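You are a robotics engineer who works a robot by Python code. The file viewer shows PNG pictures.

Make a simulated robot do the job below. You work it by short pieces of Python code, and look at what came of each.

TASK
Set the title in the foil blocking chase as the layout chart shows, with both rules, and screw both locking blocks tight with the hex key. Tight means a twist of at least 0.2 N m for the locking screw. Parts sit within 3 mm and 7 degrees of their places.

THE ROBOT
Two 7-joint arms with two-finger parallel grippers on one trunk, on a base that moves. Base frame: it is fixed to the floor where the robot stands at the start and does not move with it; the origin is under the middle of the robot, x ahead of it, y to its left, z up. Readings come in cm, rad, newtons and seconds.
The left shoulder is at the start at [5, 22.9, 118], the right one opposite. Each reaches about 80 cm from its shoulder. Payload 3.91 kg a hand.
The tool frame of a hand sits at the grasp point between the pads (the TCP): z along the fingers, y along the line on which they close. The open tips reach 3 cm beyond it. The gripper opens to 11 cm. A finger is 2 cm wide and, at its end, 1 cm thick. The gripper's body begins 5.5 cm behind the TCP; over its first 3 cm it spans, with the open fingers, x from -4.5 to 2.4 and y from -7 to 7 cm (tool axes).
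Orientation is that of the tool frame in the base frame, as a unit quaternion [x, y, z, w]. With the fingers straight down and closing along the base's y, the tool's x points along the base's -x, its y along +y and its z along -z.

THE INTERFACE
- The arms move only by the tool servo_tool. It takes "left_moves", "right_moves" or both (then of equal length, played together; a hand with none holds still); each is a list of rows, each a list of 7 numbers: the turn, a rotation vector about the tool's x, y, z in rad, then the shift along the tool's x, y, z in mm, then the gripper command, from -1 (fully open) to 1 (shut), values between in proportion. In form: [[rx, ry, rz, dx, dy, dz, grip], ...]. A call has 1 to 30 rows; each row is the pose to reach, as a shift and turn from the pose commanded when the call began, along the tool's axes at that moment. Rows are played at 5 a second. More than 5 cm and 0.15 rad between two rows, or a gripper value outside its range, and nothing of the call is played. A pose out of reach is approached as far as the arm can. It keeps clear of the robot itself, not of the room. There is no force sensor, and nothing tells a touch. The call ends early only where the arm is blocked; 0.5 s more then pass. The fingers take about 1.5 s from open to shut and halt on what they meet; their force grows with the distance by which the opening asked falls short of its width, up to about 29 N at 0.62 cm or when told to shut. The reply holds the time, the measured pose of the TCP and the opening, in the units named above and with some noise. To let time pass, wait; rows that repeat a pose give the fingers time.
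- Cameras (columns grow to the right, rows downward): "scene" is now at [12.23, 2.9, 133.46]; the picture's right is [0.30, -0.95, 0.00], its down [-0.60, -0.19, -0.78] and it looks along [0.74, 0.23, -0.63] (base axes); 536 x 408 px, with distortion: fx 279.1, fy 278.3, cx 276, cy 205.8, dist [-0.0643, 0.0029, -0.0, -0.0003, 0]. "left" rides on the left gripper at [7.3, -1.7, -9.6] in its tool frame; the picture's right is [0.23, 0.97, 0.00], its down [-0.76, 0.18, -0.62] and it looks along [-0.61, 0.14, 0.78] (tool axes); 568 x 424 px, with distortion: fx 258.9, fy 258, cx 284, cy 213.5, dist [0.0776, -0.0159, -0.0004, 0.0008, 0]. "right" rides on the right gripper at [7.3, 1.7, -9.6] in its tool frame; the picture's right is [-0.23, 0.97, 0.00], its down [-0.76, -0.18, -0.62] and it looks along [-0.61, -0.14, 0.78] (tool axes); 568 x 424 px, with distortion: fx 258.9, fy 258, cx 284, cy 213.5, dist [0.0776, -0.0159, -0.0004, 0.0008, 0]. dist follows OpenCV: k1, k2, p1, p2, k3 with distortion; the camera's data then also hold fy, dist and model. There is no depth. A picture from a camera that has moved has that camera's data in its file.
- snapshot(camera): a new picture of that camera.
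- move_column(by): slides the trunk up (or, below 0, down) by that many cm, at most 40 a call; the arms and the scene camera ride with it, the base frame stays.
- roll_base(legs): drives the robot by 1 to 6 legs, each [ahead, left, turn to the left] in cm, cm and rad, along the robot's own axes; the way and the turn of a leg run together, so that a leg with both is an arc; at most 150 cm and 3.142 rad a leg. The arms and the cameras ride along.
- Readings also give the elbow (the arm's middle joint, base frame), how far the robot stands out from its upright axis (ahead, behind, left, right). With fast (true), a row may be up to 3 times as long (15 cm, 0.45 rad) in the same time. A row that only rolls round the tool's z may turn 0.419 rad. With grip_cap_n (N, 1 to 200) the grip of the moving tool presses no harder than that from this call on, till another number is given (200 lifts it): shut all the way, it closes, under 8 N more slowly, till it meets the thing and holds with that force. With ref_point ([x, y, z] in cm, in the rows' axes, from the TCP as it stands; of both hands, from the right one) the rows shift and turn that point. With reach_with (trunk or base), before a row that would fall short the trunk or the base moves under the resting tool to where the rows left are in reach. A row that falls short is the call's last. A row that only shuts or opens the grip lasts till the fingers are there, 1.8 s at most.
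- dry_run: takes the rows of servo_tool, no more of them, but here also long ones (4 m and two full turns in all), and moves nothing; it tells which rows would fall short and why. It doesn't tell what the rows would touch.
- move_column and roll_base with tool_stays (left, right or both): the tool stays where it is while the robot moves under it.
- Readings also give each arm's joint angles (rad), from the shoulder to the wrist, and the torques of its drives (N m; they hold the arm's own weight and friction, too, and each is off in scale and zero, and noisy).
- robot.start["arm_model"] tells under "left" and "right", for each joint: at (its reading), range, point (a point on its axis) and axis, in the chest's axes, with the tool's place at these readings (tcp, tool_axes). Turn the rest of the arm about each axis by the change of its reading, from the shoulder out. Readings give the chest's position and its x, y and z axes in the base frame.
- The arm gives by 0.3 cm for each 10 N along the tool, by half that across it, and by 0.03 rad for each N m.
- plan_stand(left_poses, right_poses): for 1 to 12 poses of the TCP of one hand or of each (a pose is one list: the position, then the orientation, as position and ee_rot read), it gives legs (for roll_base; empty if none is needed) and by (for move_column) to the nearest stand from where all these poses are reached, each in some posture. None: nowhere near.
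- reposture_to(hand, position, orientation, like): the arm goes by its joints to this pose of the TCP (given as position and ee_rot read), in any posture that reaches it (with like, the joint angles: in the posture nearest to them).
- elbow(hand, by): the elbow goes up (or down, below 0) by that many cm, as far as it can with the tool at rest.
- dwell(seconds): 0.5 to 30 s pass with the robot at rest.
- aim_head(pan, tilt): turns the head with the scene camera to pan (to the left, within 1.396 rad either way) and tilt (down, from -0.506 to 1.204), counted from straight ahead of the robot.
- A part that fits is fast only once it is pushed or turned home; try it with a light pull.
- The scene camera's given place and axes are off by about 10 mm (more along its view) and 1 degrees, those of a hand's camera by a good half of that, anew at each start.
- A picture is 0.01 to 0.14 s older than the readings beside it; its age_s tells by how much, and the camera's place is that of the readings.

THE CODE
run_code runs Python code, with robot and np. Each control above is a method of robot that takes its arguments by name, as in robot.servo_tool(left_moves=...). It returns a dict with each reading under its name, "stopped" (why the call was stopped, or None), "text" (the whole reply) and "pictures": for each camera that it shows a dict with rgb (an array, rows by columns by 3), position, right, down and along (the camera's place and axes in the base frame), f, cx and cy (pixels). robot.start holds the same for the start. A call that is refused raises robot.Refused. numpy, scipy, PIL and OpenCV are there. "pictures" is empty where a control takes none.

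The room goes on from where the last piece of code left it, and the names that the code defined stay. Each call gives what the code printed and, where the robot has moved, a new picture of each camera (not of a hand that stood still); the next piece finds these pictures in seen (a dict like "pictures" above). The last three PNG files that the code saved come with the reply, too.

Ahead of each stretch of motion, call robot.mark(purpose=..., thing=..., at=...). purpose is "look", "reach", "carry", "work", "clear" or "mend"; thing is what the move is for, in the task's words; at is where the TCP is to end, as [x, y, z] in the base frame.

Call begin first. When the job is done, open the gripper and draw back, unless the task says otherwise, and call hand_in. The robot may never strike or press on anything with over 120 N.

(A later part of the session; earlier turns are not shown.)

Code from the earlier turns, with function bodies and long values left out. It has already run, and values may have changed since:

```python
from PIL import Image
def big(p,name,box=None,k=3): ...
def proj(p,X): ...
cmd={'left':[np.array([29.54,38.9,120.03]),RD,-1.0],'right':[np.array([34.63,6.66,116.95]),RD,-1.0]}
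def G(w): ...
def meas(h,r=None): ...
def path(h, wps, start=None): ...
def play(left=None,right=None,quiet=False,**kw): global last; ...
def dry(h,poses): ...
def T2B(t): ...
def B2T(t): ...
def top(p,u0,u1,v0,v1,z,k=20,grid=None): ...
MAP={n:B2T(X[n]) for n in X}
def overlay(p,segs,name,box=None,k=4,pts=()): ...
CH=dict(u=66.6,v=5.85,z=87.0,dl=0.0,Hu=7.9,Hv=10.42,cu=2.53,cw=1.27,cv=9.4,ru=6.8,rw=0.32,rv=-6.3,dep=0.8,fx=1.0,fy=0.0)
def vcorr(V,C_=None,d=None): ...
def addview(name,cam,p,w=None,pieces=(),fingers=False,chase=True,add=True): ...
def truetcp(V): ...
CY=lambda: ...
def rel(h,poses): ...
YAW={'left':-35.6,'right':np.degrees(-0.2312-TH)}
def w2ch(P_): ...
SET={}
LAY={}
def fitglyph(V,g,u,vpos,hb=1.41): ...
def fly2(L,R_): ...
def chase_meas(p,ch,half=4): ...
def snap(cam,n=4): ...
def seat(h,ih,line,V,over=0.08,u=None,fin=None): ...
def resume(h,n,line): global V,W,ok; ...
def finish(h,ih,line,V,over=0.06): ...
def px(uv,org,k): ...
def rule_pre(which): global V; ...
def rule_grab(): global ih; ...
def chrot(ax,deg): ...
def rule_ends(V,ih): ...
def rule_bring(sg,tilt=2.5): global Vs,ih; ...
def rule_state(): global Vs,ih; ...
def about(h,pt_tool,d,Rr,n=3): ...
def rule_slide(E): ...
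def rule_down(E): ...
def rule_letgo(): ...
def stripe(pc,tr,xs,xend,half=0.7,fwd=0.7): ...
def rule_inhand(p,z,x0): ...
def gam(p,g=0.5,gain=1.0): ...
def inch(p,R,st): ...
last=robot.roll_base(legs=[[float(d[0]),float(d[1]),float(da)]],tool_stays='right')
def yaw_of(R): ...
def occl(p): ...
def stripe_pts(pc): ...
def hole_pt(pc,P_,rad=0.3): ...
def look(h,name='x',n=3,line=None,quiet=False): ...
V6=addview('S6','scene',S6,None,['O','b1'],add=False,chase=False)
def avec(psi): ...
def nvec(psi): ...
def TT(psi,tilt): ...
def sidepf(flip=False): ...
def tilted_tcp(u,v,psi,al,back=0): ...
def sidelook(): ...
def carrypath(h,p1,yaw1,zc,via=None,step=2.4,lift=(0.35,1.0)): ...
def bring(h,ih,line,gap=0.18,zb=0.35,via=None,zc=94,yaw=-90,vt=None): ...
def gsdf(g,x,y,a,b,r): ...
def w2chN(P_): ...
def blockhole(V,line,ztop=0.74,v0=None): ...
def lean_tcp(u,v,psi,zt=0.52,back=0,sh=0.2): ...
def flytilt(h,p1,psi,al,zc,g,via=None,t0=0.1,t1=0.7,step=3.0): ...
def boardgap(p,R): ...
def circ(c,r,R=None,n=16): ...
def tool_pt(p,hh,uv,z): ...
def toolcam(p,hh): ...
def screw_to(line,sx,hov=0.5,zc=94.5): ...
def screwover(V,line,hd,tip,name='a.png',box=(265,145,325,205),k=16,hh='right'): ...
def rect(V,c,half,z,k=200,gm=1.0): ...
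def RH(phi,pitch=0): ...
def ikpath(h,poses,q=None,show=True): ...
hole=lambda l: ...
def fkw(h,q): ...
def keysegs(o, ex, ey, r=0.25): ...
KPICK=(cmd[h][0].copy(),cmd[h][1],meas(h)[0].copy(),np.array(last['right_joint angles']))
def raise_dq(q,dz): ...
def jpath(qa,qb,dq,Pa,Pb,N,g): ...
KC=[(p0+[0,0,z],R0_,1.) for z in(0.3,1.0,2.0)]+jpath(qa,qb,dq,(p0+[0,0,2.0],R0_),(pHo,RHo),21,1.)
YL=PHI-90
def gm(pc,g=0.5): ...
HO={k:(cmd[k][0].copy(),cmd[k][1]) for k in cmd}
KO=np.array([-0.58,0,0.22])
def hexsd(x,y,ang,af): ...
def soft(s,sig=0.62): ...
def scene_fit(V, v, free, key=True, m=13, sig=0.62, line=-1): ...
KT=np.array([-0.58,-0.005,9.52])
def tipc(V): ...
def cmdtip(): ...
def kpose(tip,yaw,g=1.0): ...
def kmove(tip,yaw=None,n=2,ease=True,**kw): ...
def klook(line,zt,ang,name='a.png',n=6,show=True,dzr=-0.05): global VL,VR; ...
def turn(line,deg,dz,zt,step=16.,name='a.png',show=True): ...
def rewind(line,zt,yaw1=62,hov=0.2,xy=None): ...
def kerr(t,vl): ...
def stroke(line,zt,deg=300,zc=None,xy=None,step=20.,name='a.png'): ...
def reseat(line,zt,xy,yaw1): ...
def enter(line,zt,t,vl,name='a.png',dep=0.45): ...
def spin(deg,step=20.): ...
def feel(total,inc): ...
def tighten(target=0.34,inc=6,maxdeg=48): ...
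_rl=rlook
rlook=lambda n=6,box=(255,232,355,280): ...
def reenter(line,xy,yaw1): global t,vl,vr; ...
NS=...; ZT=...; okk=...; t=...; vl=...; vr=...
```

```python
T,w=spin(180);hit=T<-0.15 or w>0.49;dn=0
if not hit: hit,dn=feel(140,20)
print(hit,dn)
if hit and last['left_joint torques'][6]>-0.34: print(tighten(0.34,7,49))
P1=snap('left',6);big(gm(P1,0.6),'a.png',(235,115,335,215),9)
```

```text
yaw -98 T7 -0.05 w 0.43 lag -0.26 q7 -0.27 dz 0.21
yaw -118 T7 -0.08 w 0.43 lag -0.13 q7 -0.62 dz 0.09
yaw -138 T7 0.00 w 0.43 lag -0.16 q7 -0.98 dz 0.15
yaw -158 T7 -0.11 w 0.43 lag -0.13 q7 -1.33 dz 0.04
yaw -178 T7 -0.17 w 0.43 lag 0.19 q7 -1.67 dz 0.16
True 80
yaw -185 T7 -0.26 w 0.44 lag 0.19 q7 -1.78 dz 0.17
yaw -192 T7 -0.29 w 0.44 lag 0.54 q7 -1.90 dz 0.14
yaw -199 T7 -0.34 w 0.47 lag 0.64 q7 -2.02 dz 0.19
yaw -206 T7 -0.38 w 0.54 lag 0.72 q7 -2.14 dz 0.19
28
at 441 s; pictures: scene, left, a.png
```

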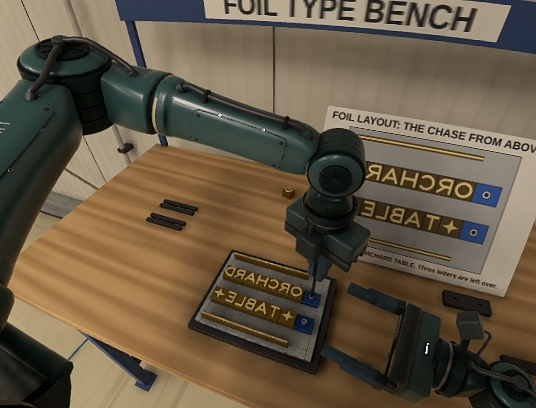

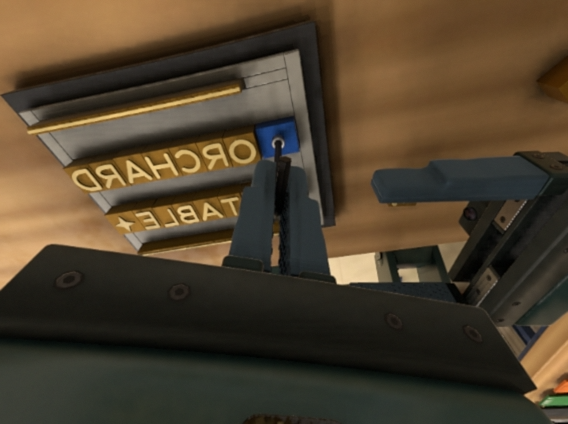

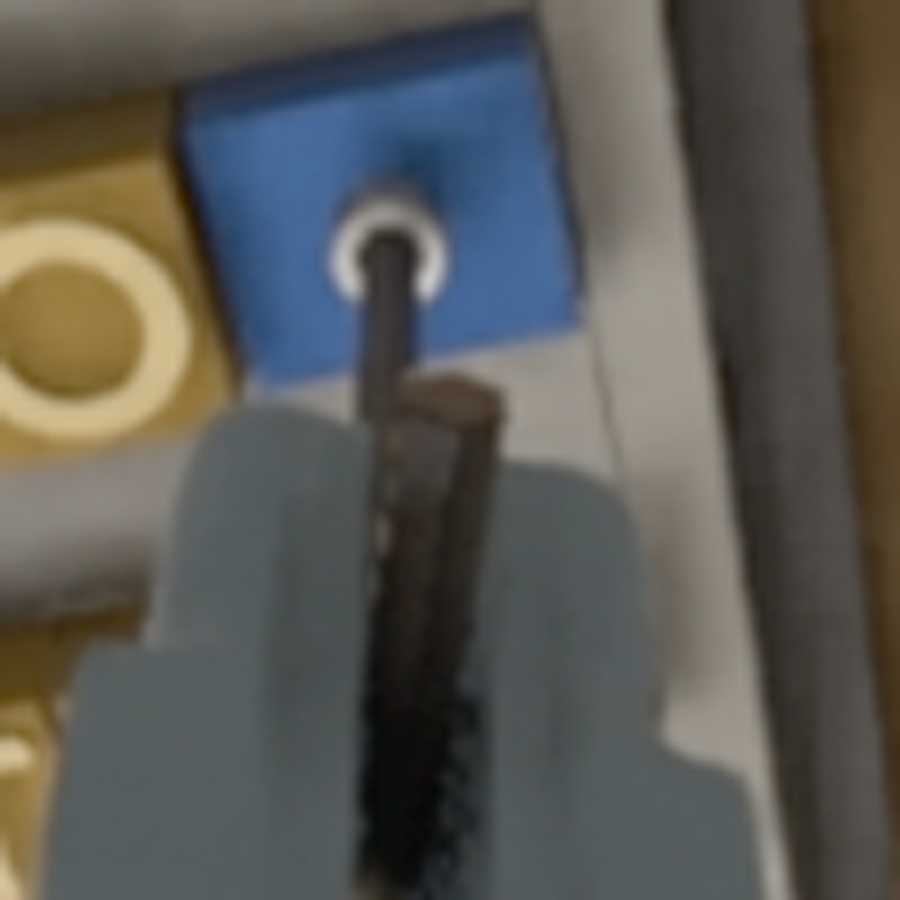

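```python
spin(-9)
c=cmdtip();y0=YAW['left']-CY()
robot.mark(purpose='carry',thing='hex key',at=HO['left'][0].tolist())
r=play(left=[kpose(c+[0,0,0.4],y0),kpose(c+[0,0,1.2],y0)],quiet=True);assert last['left_gripper_width']<0.5
en=w2ch(HO['left'][0]+HO['left'][1].apply(KT));c1=c+[0,0,1.2];y1=YL-CY();n=13;P_=[]
for i in range(1,n+1):
    s=i/n;s2=s-0.3*np.sin(2*np.pi*s)/(2*np.pi);q=c1*(1-s2)+en*s2;q[2]=c1[2]+(en[2]-c1[2])*np.sin(s*np.pi/2);P_.append(kpose(q,y0+(y1-y0)*s2))
r=play(left=P_,right=[(cmd['right'][0],cmd['right'][1],G(9.5-5.5*(i+1)/n)) for i in range(n)],fast=True);YAW['left']=YL
VL=look('left',n=8);R1=snap('right',8);big(gm(R1,0.6),'a.png',(190,30,400,270),4)
tl,Rl=truetcp(VL);overlay(gm(vcorr(VL)),keysegs(tl+Rl.apply(KO),Rl.apply([0,0,1]),Rl.apply([1,0,0])),'b.png',(245,105,315,185),12)
```

```text
yaw -197 T7 -0.03 w 0.45 lag -0.21 q7 -2.00 dz 0.18
left pos [ 63.26   6.23 101.44] err [-0.046  0.106  0.061] roterr deg [ 0.23  0.22 -0.05] w 0.45 q [2.066, 0.438, -2.025, 2.143, 1.852, -1.161, 1.395]
right pos [63.38 -1.34 95.35] err [-0.095 -0.018 -0.149] roterr deg [ 0.11 -0.23  0.06] w 4.01 q [0.241, 0.763, -0.881, 2.063, -0.927, 0.469, -1.559]
 look n=13/27/0 out=0 sd [0.033 0.04  0.039] tcp [-3.022 -7.863 14.325] true-cmd [ 0.006 -0.072 -0.055] read-cmd [-0.032  0.111  0.061] lm C0.02 R0.02 O-0.02 A0.02 T-0.00 S0.02
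at 445 s; pictures: scene, right, left, a.png, b.png
```

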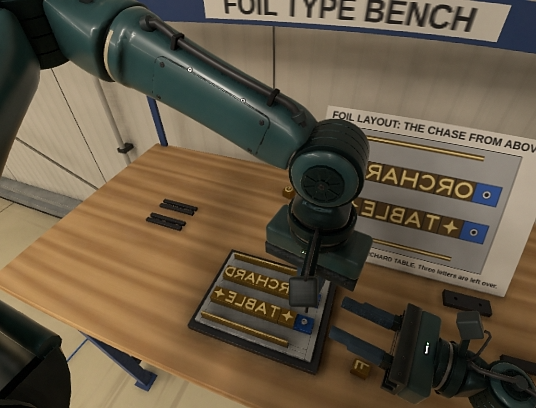

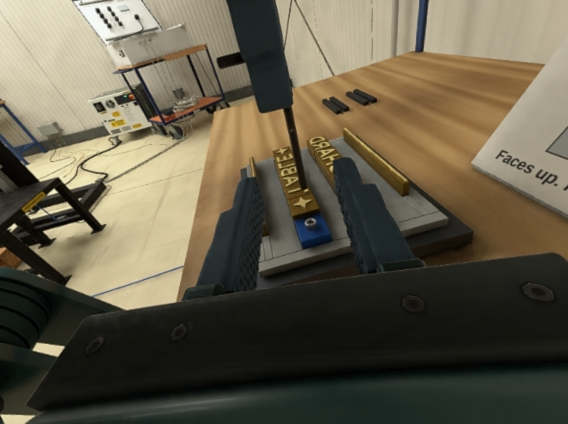

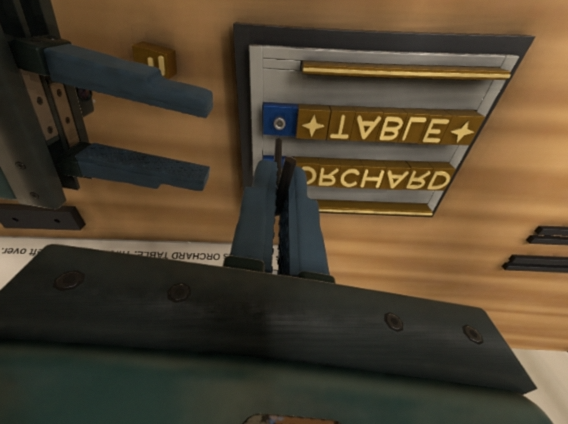

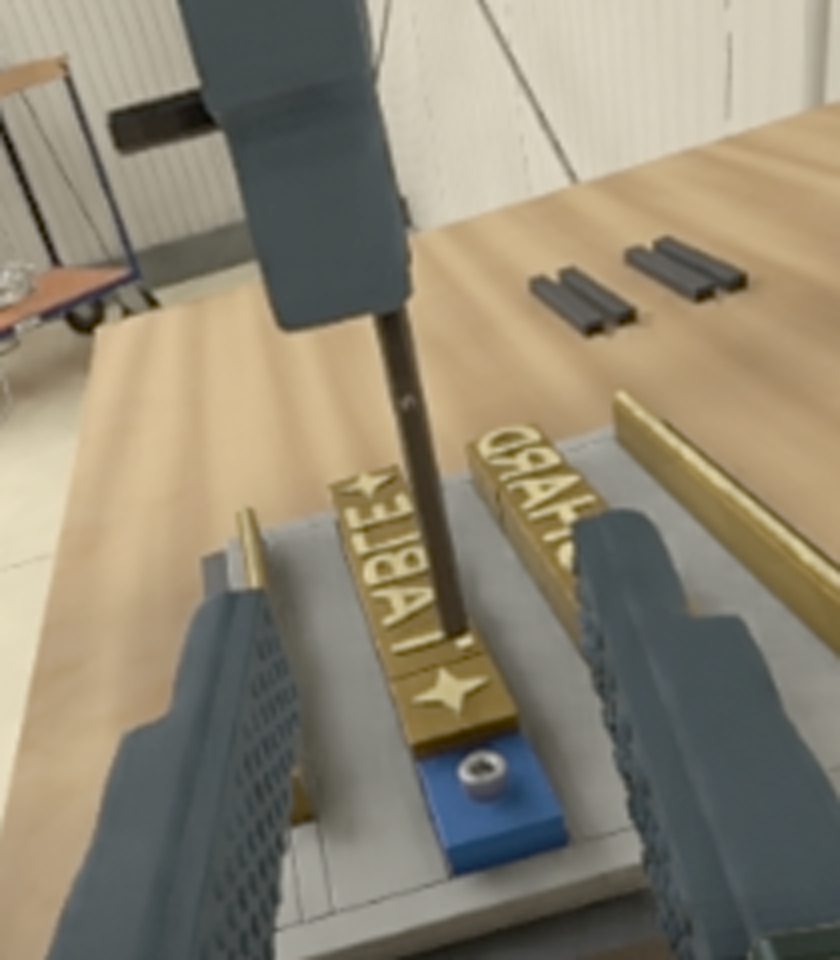

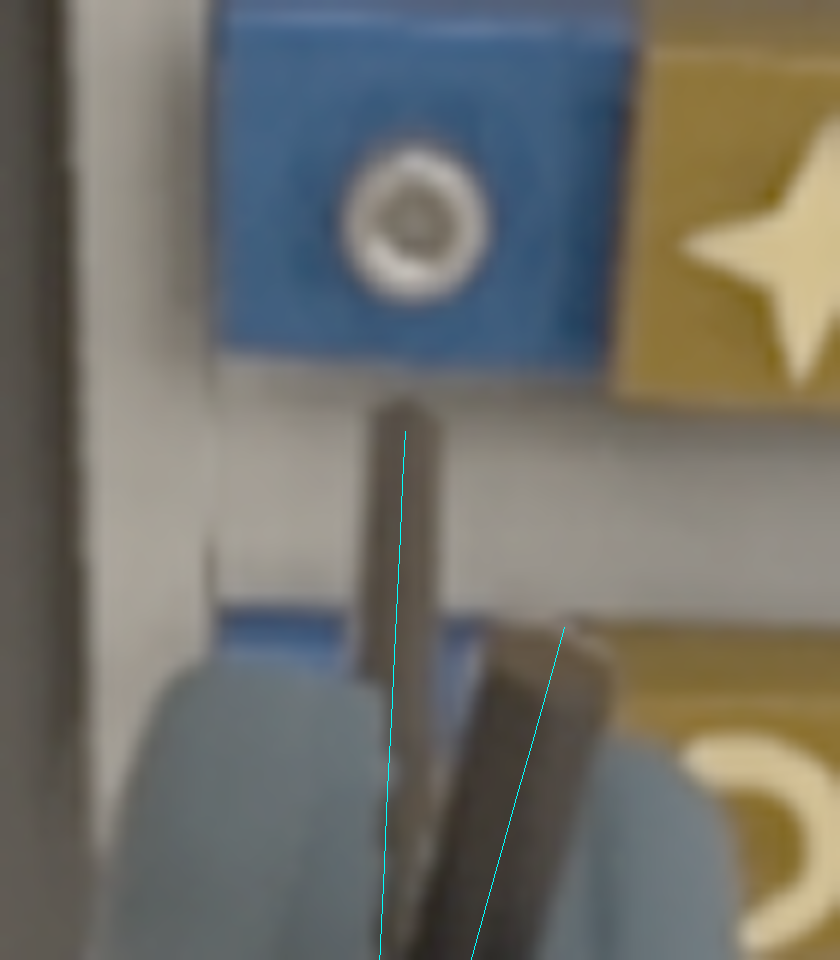

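```python
robot.mark(purpose='reach',thing='hex key',at=HO['right'][0].tolist())
r=play(right=path('right',[(HO['right'][0],HO['right'][1],G(1.9),dict(n=4))]))
R2=snap('right',8);overlay(gm(toolcam(R2,'right')),keysegs([5.93,0,2.0],[-1,0,0],[0,-1,0]),'a.png',(170,20,370,260),4)
L2=snap('left',8);big(gm(L2,0.6),'b.png',(200,100,340,220),7)
```

```text
right pos [63.6   4.23 95.53] err [-0.134  0.058  0.031] roterr deg [ 0.11 -0.12  0.18] w 1.91 q [0.391, 0.632, -1.051, 2.002, -1.063, 0.346, -1.424]
at 447 s; pictures: scene, right, a.png, b.png
```

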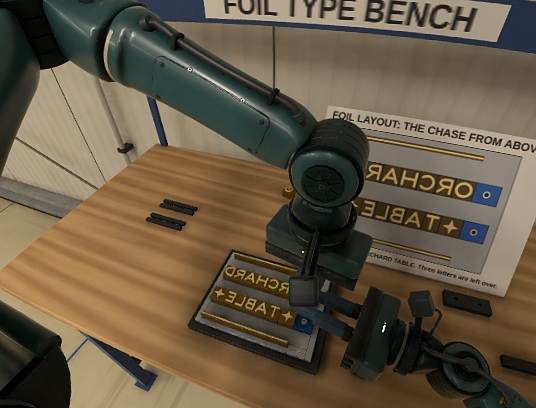

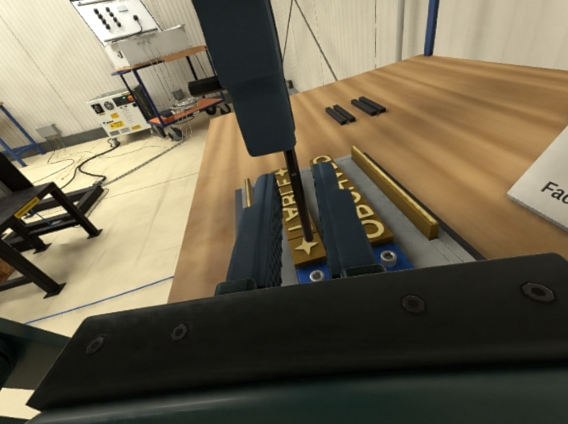

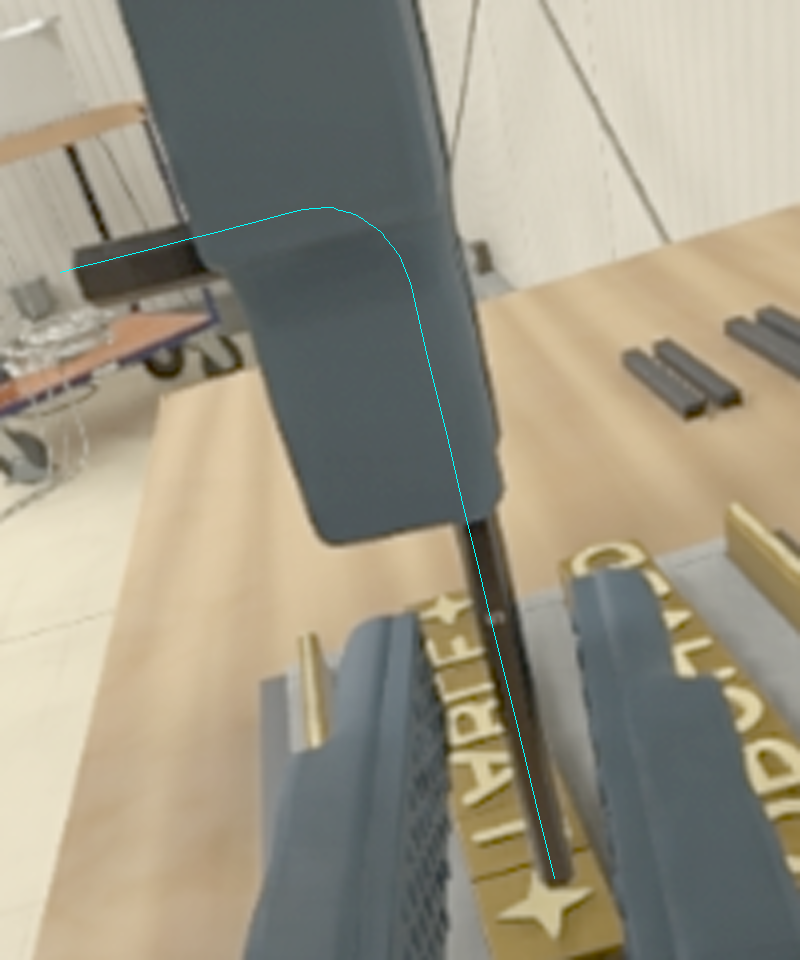

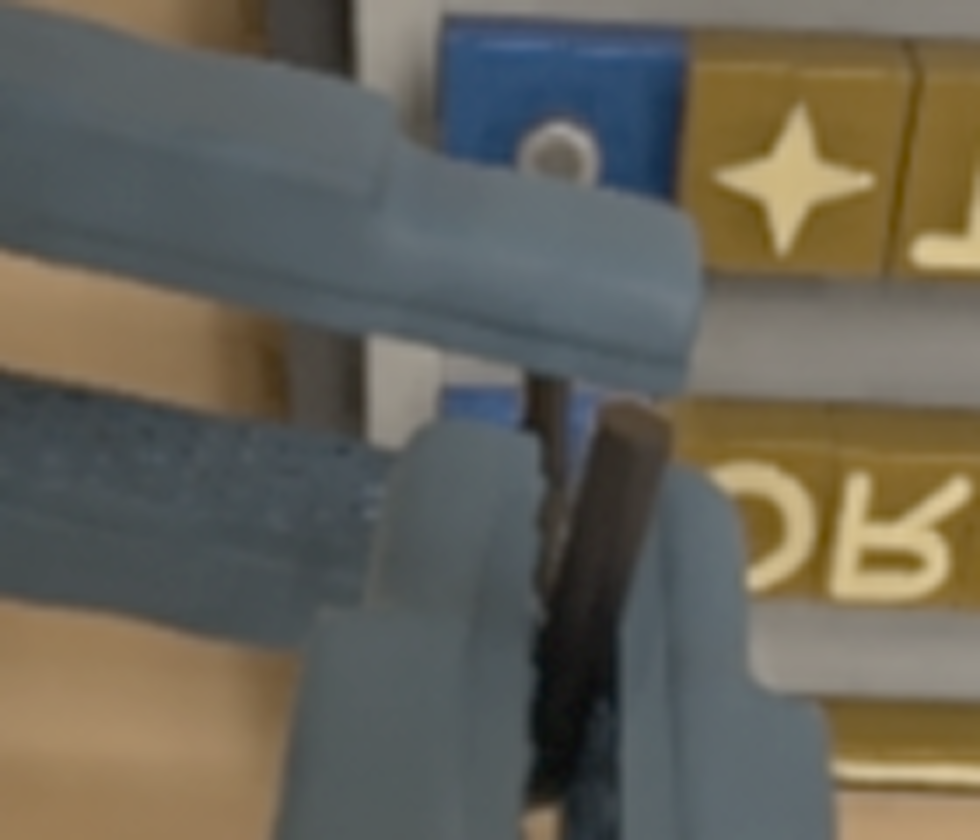

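```python
p,R,g=cmd['right'];p=p+R.apply([0,0.08,0])
r=play(right=[(p,R,G(1.2)),(p,R,1.0)]);assert 0.3<last['right_gripper_width']<0.62
pl,Rl_,_=cmd['left']
robot.mark(purpose='clear',thing='hex key',at=(pl+[0,0,5]).tolist())
r=play(left=path('left',[(None,None,G(2.6),dict(n=1)),(pl+[0,0,5],None,G(5.0),dict(n=4))]))
R2=snap('right',8);overlay(gm(toolcam(R2,'right')),keysegs([5.93,0,2.0],[-1,0,0],[0,-1,0]),'a.png',(170,20,370,260),4)
KB=[(q[0],q[1],1.0) for q in KC[2:-1][::-1]];KB[-1]=(KPICK[0]+[0,0,2.0],KPICK[1],1.0)
print(dry('right',KB+[(KPICK[0],KPICK[1],1.0)]))
```

```text
right pos [63.76  4.15 95.61] err [-0.054 -0.018  0.111] roterr deg [ 0.11 -0.    0.29] w 0.44 q [0.391, 0.634, -1.049, 2.0, -1.061, 0.349, -1.424]
left pos [ 63.32   6.   106.4 ] err [ 0.014 -0.124  0.021] roterr deg [ 0.34 -0.01 -0.16] w 5.02 q [2.14, 0.469, -1.929, 2.121, 1.976, -1.264, 1.346]
every row is in reach
at 450 s; pictures: scene, right, left, a.png
```

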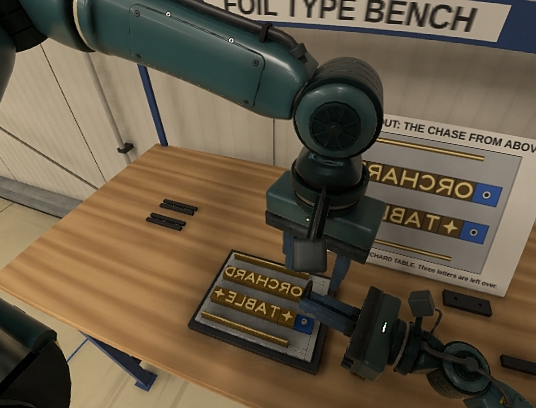

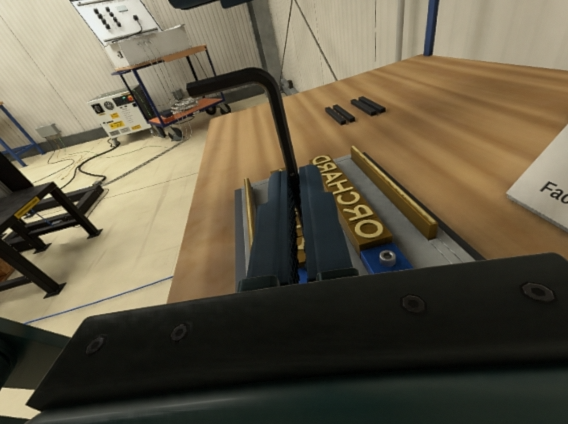

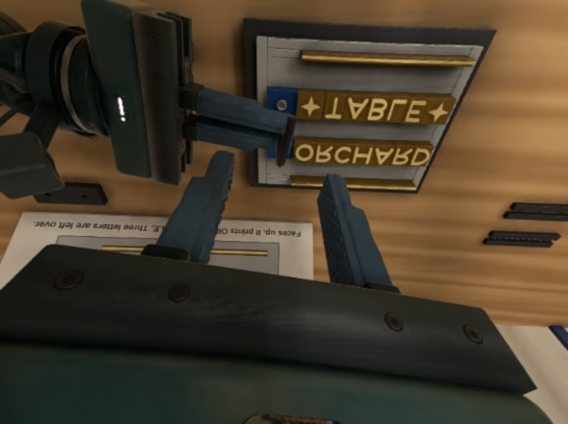

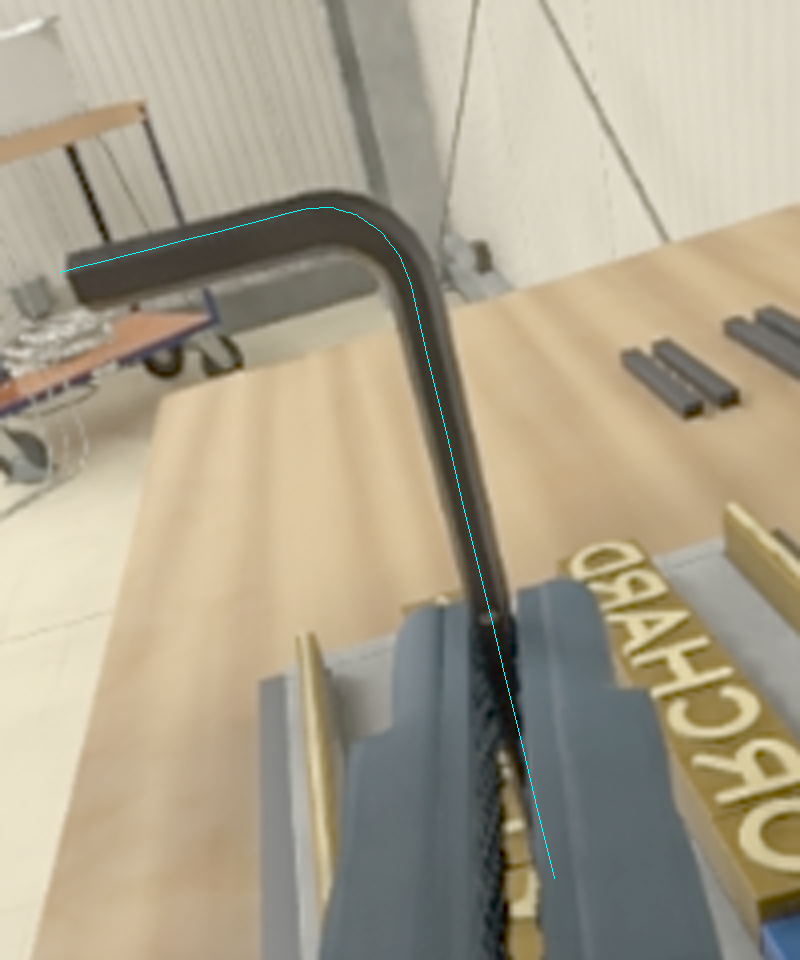

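```python
ikpath('right',KB[::3]+[KB[-1]])
robot.mark(purpose='carry',thing='hex key',at=KPICK[0].tolist())
KB[-1]=(KPICK[0]+T2B([0.1,0,1.6]),KPICK[1],1.0)
r=play(right=KB);YAW['right']=-180;print(B2T(np.array(last['right_elbow'])))
R2=snap('right',8);Vk=addview('Rk','right',R2,add=False,chase=False);Vk['d'][2]=0.5*(cmd['right'][0][2]+meas('right')[0][2])-Vk['c'][2]
tp,tR=truetcp(Vk);o=tp+tR.apply([5.83,0,2.0]);print(B2T(o));o[2]=85.85
overlay(gm(vcorr(Vk)),keysegs(o,tR.apply([-1,0,0]),tR.apply([0,-1,0])),'a.png',(140,10,370,260),4)
```

```text
True [ 0.46  0.68 -1.11  2.02 -1.09  0.31 -1.32] elbow [ 46. -49.  97.] wrist [ 61. -23.  96.]
True [ 0.73  0.81 -1.34  2.08 -1.17  0.2  -0.99] elbow [ 49. -52. 102.] wrist [ 61. -25.  99.]
True [ 0.82  0.91 -1.33  2.16 -1.63  0.34 -0.31] elbow [ 49. -55. 105.] wrist [ 62. -28. 102.]
True [ 0.9   1.04 -1.3   2.22 -1.79  0.59  0.11] elbow [ 47. -57. 109.] wrist [ 62. -31. 106.]
True [ 0.96  1.16 -1.3   2.24 -1.83  0.87  0.41] elbow [ 45. -59. 111.] wrist [ 62. -34. 108.]
True [ 1.    1.23 -1.32  2.22 -1.84  1.13  0.63] elbow [ 44. -60. 113.] wrist [ 63. -37. 109.]
True [ 1.03  1.28 -1.33  2.19 -1.85  1.32  0.77] elbow [ 43. -60. 114.] wrist [ 63. -39. 109.]
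True [ 1.04  1.31 -1.34  2.18 -1.85  1.42  0.85] elbow [ 42. -61. 114.] wrist [ 63. -40. 109.]
right pos [ 67.71 -31.31  89.65] err [-0.126  0.035 -0.11 ] roterr deg [-0.34 -0.14 -0.19] w 0.44 q [1.407, 1.3, -1.773, 2.173, -1.822, 1.304, 0.885]
[ 43.34  -60.528 117.34 ]
Rk 0 0 {}
[ 68.982 -39.868  87.707]
at 454 s; pictures: scene, right, a.png
```

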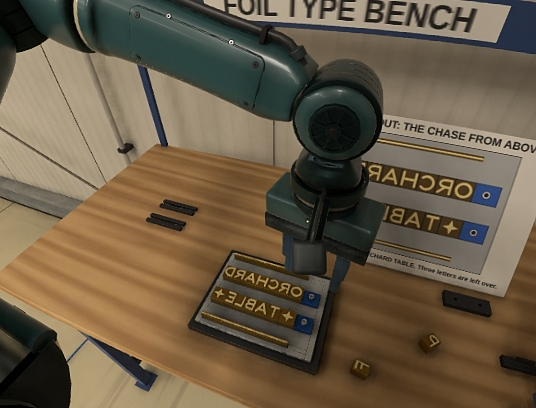

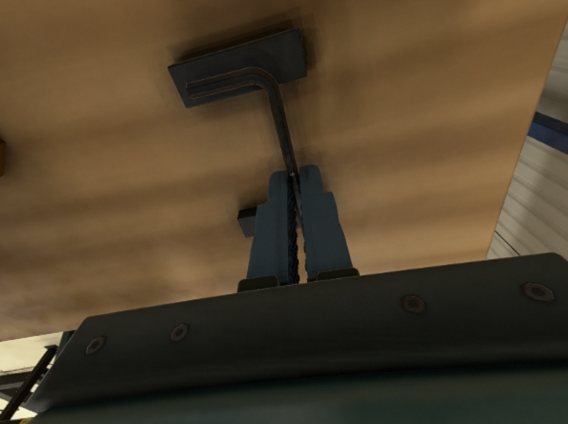

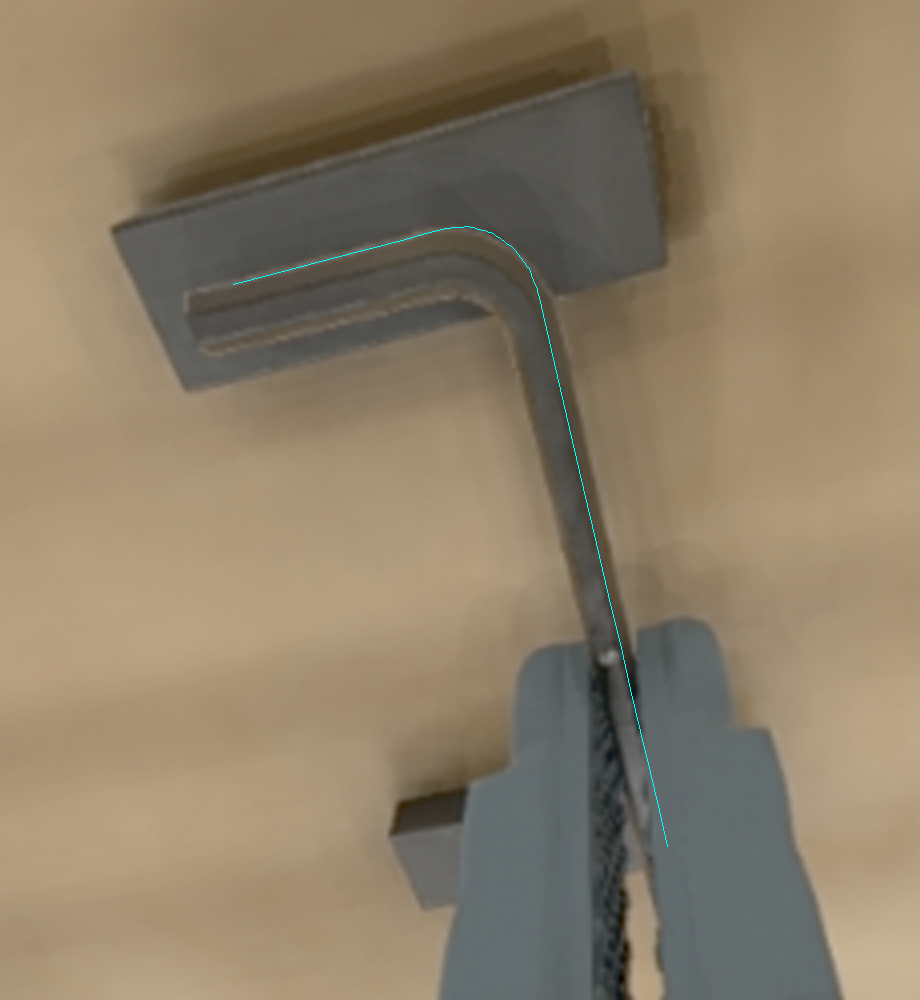

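```python
h='right';p=cmd[h][0];pe=p+T2B([0.12,0,-1.55])
r=play(right=path(h,[(pe+[0,0,0.3],None,None,dict(n=2,ease=False)),(pe,None,None,dict(n=1))]))
robot.mark(purpose='clear',thing='hex key',at=(pe+[0,0,10]).tolist())
r=play(right=path(h,[(None,None,G(2.6),dict(n=1)),(pe+[0,0,10],None,G(6.0),dict(n=5))]))
VF=look('left',n=16);pc=vcorr(VF)
top(gm(pc,0.75),57,76,-6.5,18,88.53,k=55,grid=None).save('a.png')
R2=snap('right',8);Vk=addview('Rk','right',R2,add=False,chase=False);top(gm(vcorr(Vk)),57,72,-44,-34,86.1,k=50,grid=1).save('b.png')
```

```text
right pos [ 67.79 -31.15  88.13] err [-0.165  0.18  -0.08 ] roterr deg [-0.22 -0.13 -0.19] w 0.44 q [1.41, 1.278, -1.831, 2.145, -1.848, 1.255, 0.89]
right pos [ 67.92 -31.17  98.16] err [-0.035  0.16  -0.05 ] roterr deg [-0.09 -0.35 -0.08] w 5.96 q [1.578, 1.347, -1.658, 2.234, -1.625, 1.504, 0.86]
 look n=26/24/0 out=0 sd [0.037 0.061 0.045] tcp [-3.096 -8.054 19.297] true-cmd [-0.068 -0.264 -0.083] read-cmd [-0.122 -0.039 -0.079] lm C0.03 R0.04 O0.00 A0.03 T0.01 S0.04
Rk 0 0 {}
at 457 s; pictures: scene, right, a.png, b.png
```

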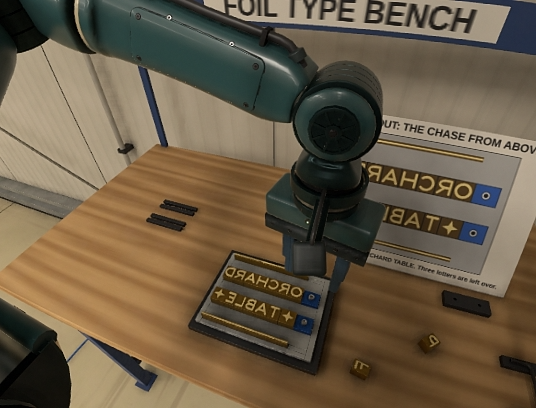

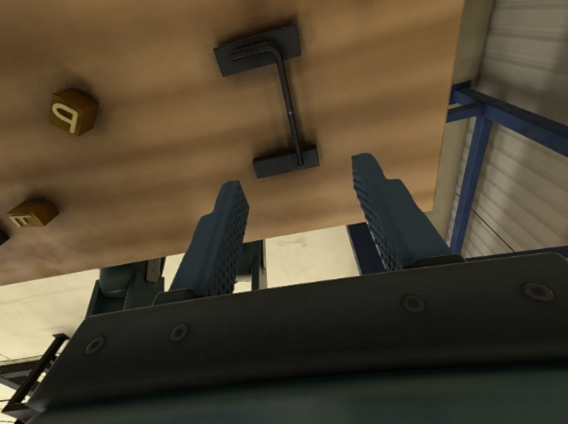

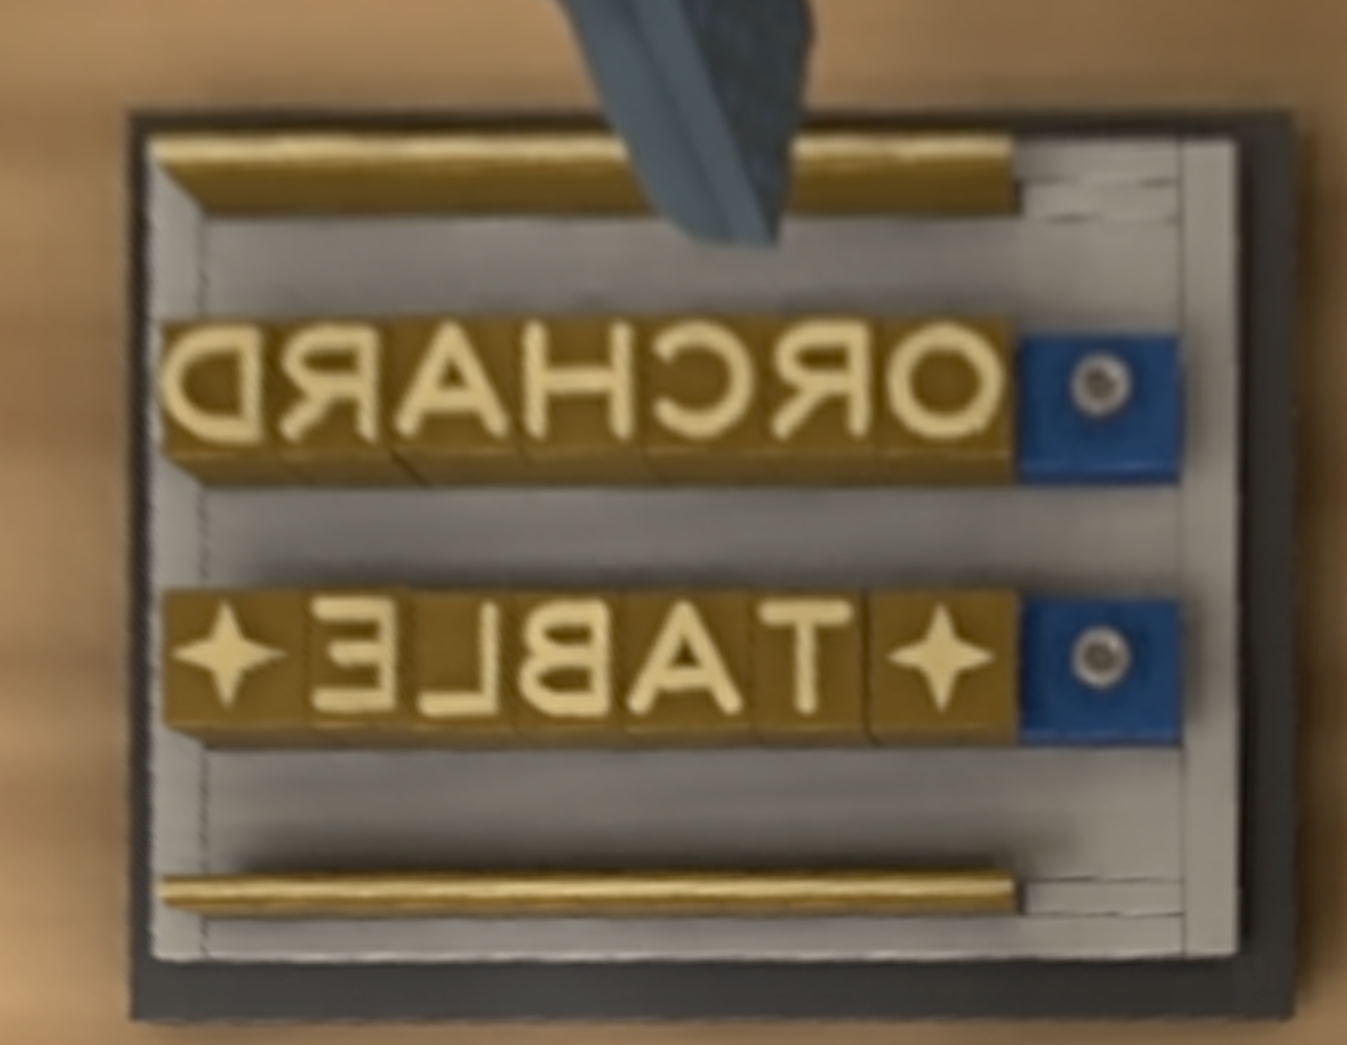

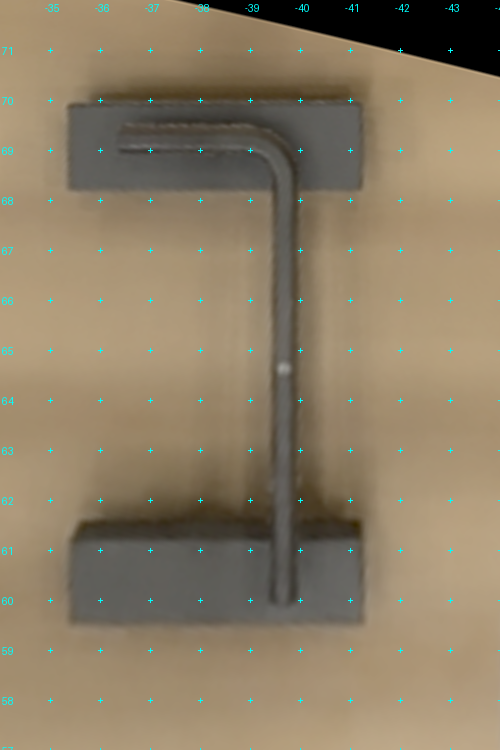

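```python
for ln in(1,-1):
    for i,(g,vp,w) in enumerate(SET[ln][:7]):
        r_=fitglyph(VF,g,CH['cu']*ln,vp)
        print(ln,g,None if r_ is None else 'da %.2f  dv vs chart %.2f  angle %.1f  rms %.1f'%(r_[0]-CH['cu']*ln,r_[1]-LAY[ln][i],r_[2],r_[3]))
S=snap('scene',10);big(S,'a.png',(335,115,536,290),7)
VS=addview('S9','scene',S,add=False,chase=False)
im=top(gm(vcorr(VF),0.75),57,76,-6.5,18,88.53,k=55);im.crop((140,570,1200,760)).resize((1590,285),Image.BICUBIC).save('b.png')
big(gm(S,0.8),'c.png',(180,240,345,380),8)
```

```text
1 D da -0.04  dv vs chart 0.03  angle 0.4  rms 13.8
1 R da -0.03  dv vs chart 0.05  angle 0.1  rms 9.2
1 A da -0.00  dv vs chart 0.05  angle 0.6  rms 8.6
1 H da 0.01  dv vs chart 0.09  angle 0.4  rms 7.4
1 C da 0.03  dv vs chart 0.09  angle -0.1  rms 5.7
1 R da 0.00  dv vs chart 0.12  angle 0.1  rms 7.2
1 O da -0.04  dv vs chart 0.14  angle 0.9  rms 6.3
-1 S da 0.06  dv vs chart 0.03  angle -0.2  rms 10.9
-1 E da 0.06  dv vs chart 0.05  angle -0.0  rms 10.0
-1 L da -0.03  dv vs chart 0.08  angle 0.1  rms 8.3
-1 B da -0.03  dv vs chart 0.12  angle -0.6  rms 9.1
-1 A da -0.07  dv vs chart 0.13  angle 0.2  rms 8.2
-1 T da -0.05  dv vs chart 0.14  angle 0.1  rms 5.8
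-1 S da -0.02  dv vs chart 0.08  angle -0.2  rms 5.1
S9 0 0 {}
at 457 s; pictures: a.png, b.png, c.png
```

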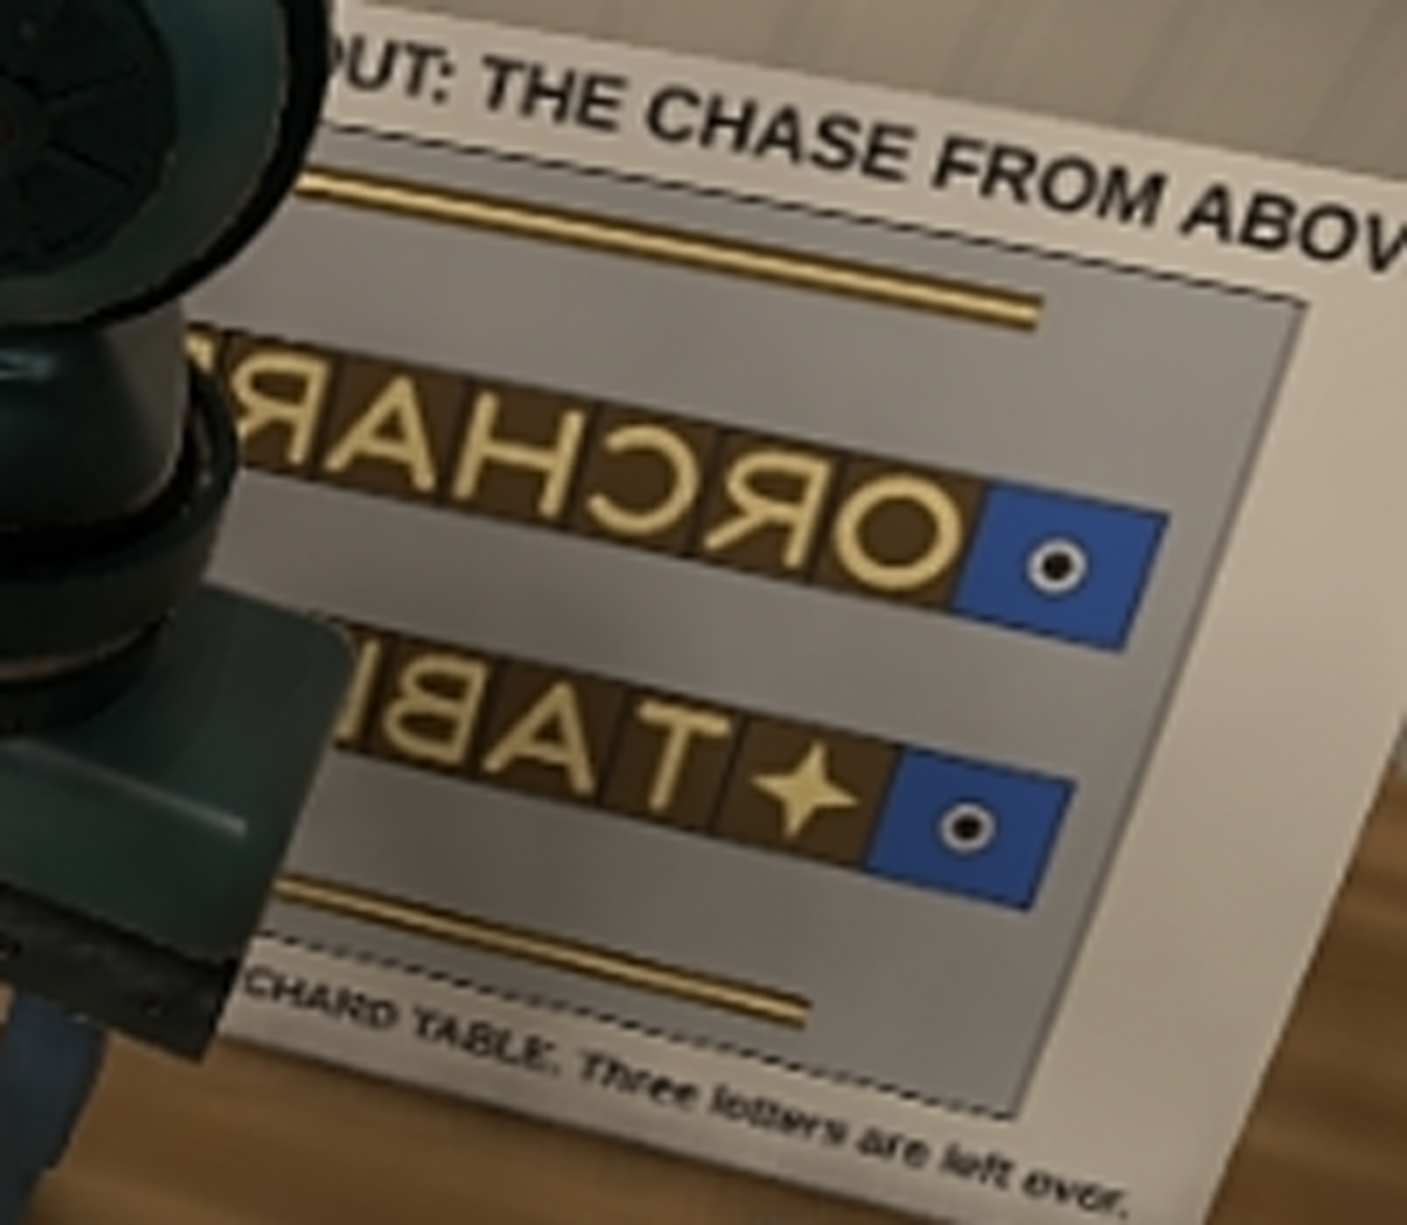

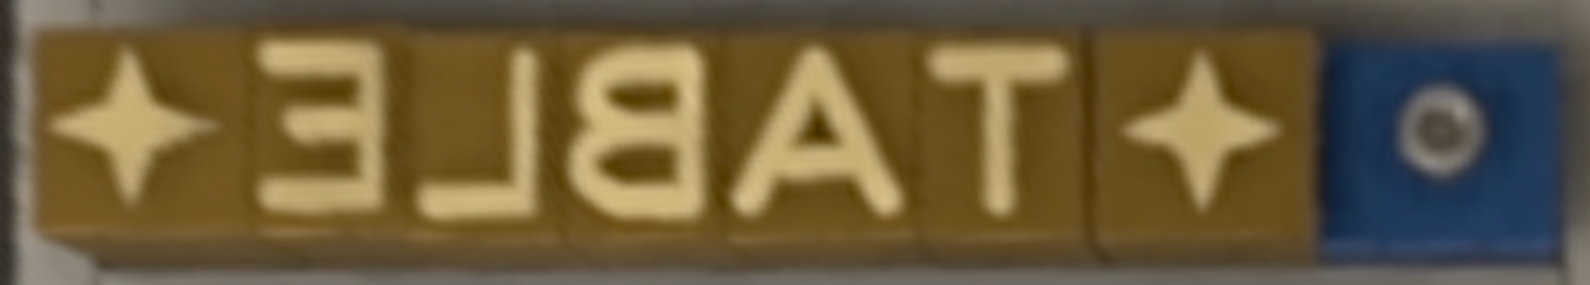

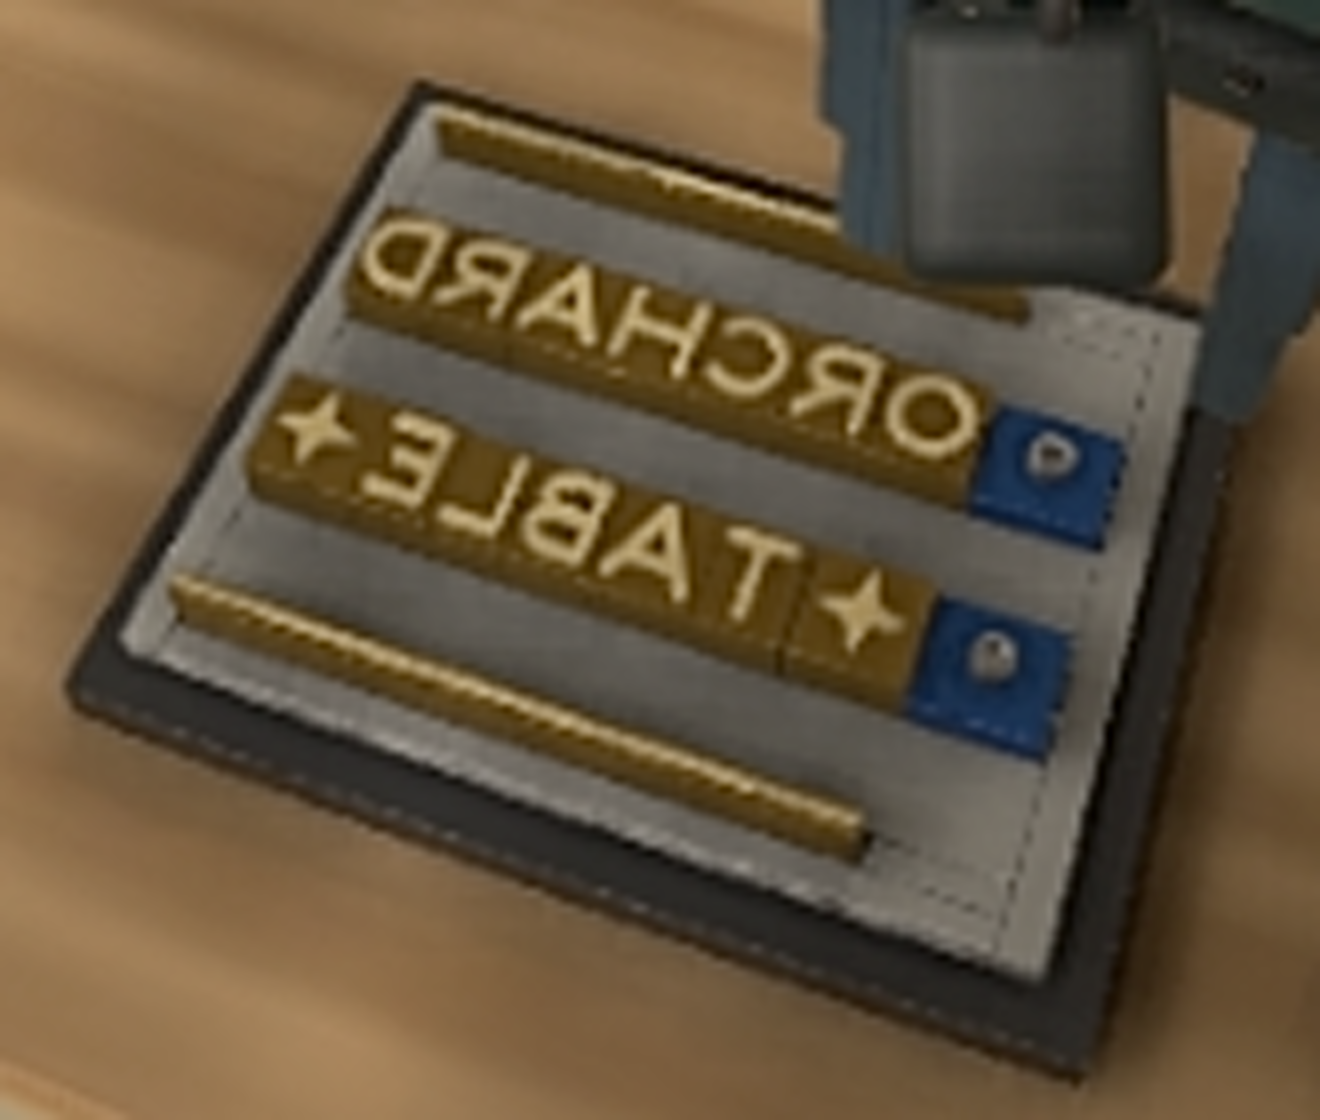

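```python
pl=T2B([62,22,106.5]);pr=cmd['right'][0]+[0,0,4]
robot.mark(purpose='clear',thing='chase',at=pl.tolist())
A=path('left',[(pl,None,G(9.0),dict(n=9))]);B=path('right',[(pr,None,G(9.0),dict(n=9))])
t_=robot.dry_run(left_moves=rel('left',A),right_moves=rel('right',B))['text'];print(t_)
if 'every row' in t_: r=play(left=A,right=B)
S=snap('scene',8);big(S,'a.png',k=2)
VS=addview('S9','scene',S,add=False,chase=False);VS['d']=V6['d'].copy();pc=vcorr(VS)
for n_ in('F','P','G'): print(n_,MAP[n_][:2],proj(pc,T2B(MAP[n_])).round())
```

```text
every row is in reach
left pos [ 58.96  29.7  106.64] err [0.258 0.    0.14 ] roterr deg [ 0.46  0.22 -0.39] w 9.04 q [2.316, 1.374, -2.115, 2.311, 1.796, -1.628, 0.754]
right pos [ 68.12 -31.28 102.11] err [ 0.165  0.05  -0.1  ] roterr deg [-0.1  -0.24 -0.08] w 8.94 q [1.724, 1.344, -1.665, 2.231, -1.511, 1.595, 0.857]
S9 0 0 {}
F [ 60.665 -12.213] [361. 364.]
P [ 68.241 -23.212] [432. 339.]
G [98.309 11.429] [288. 188.]
at 460 s; pictures: scene, right, left, a.png
```

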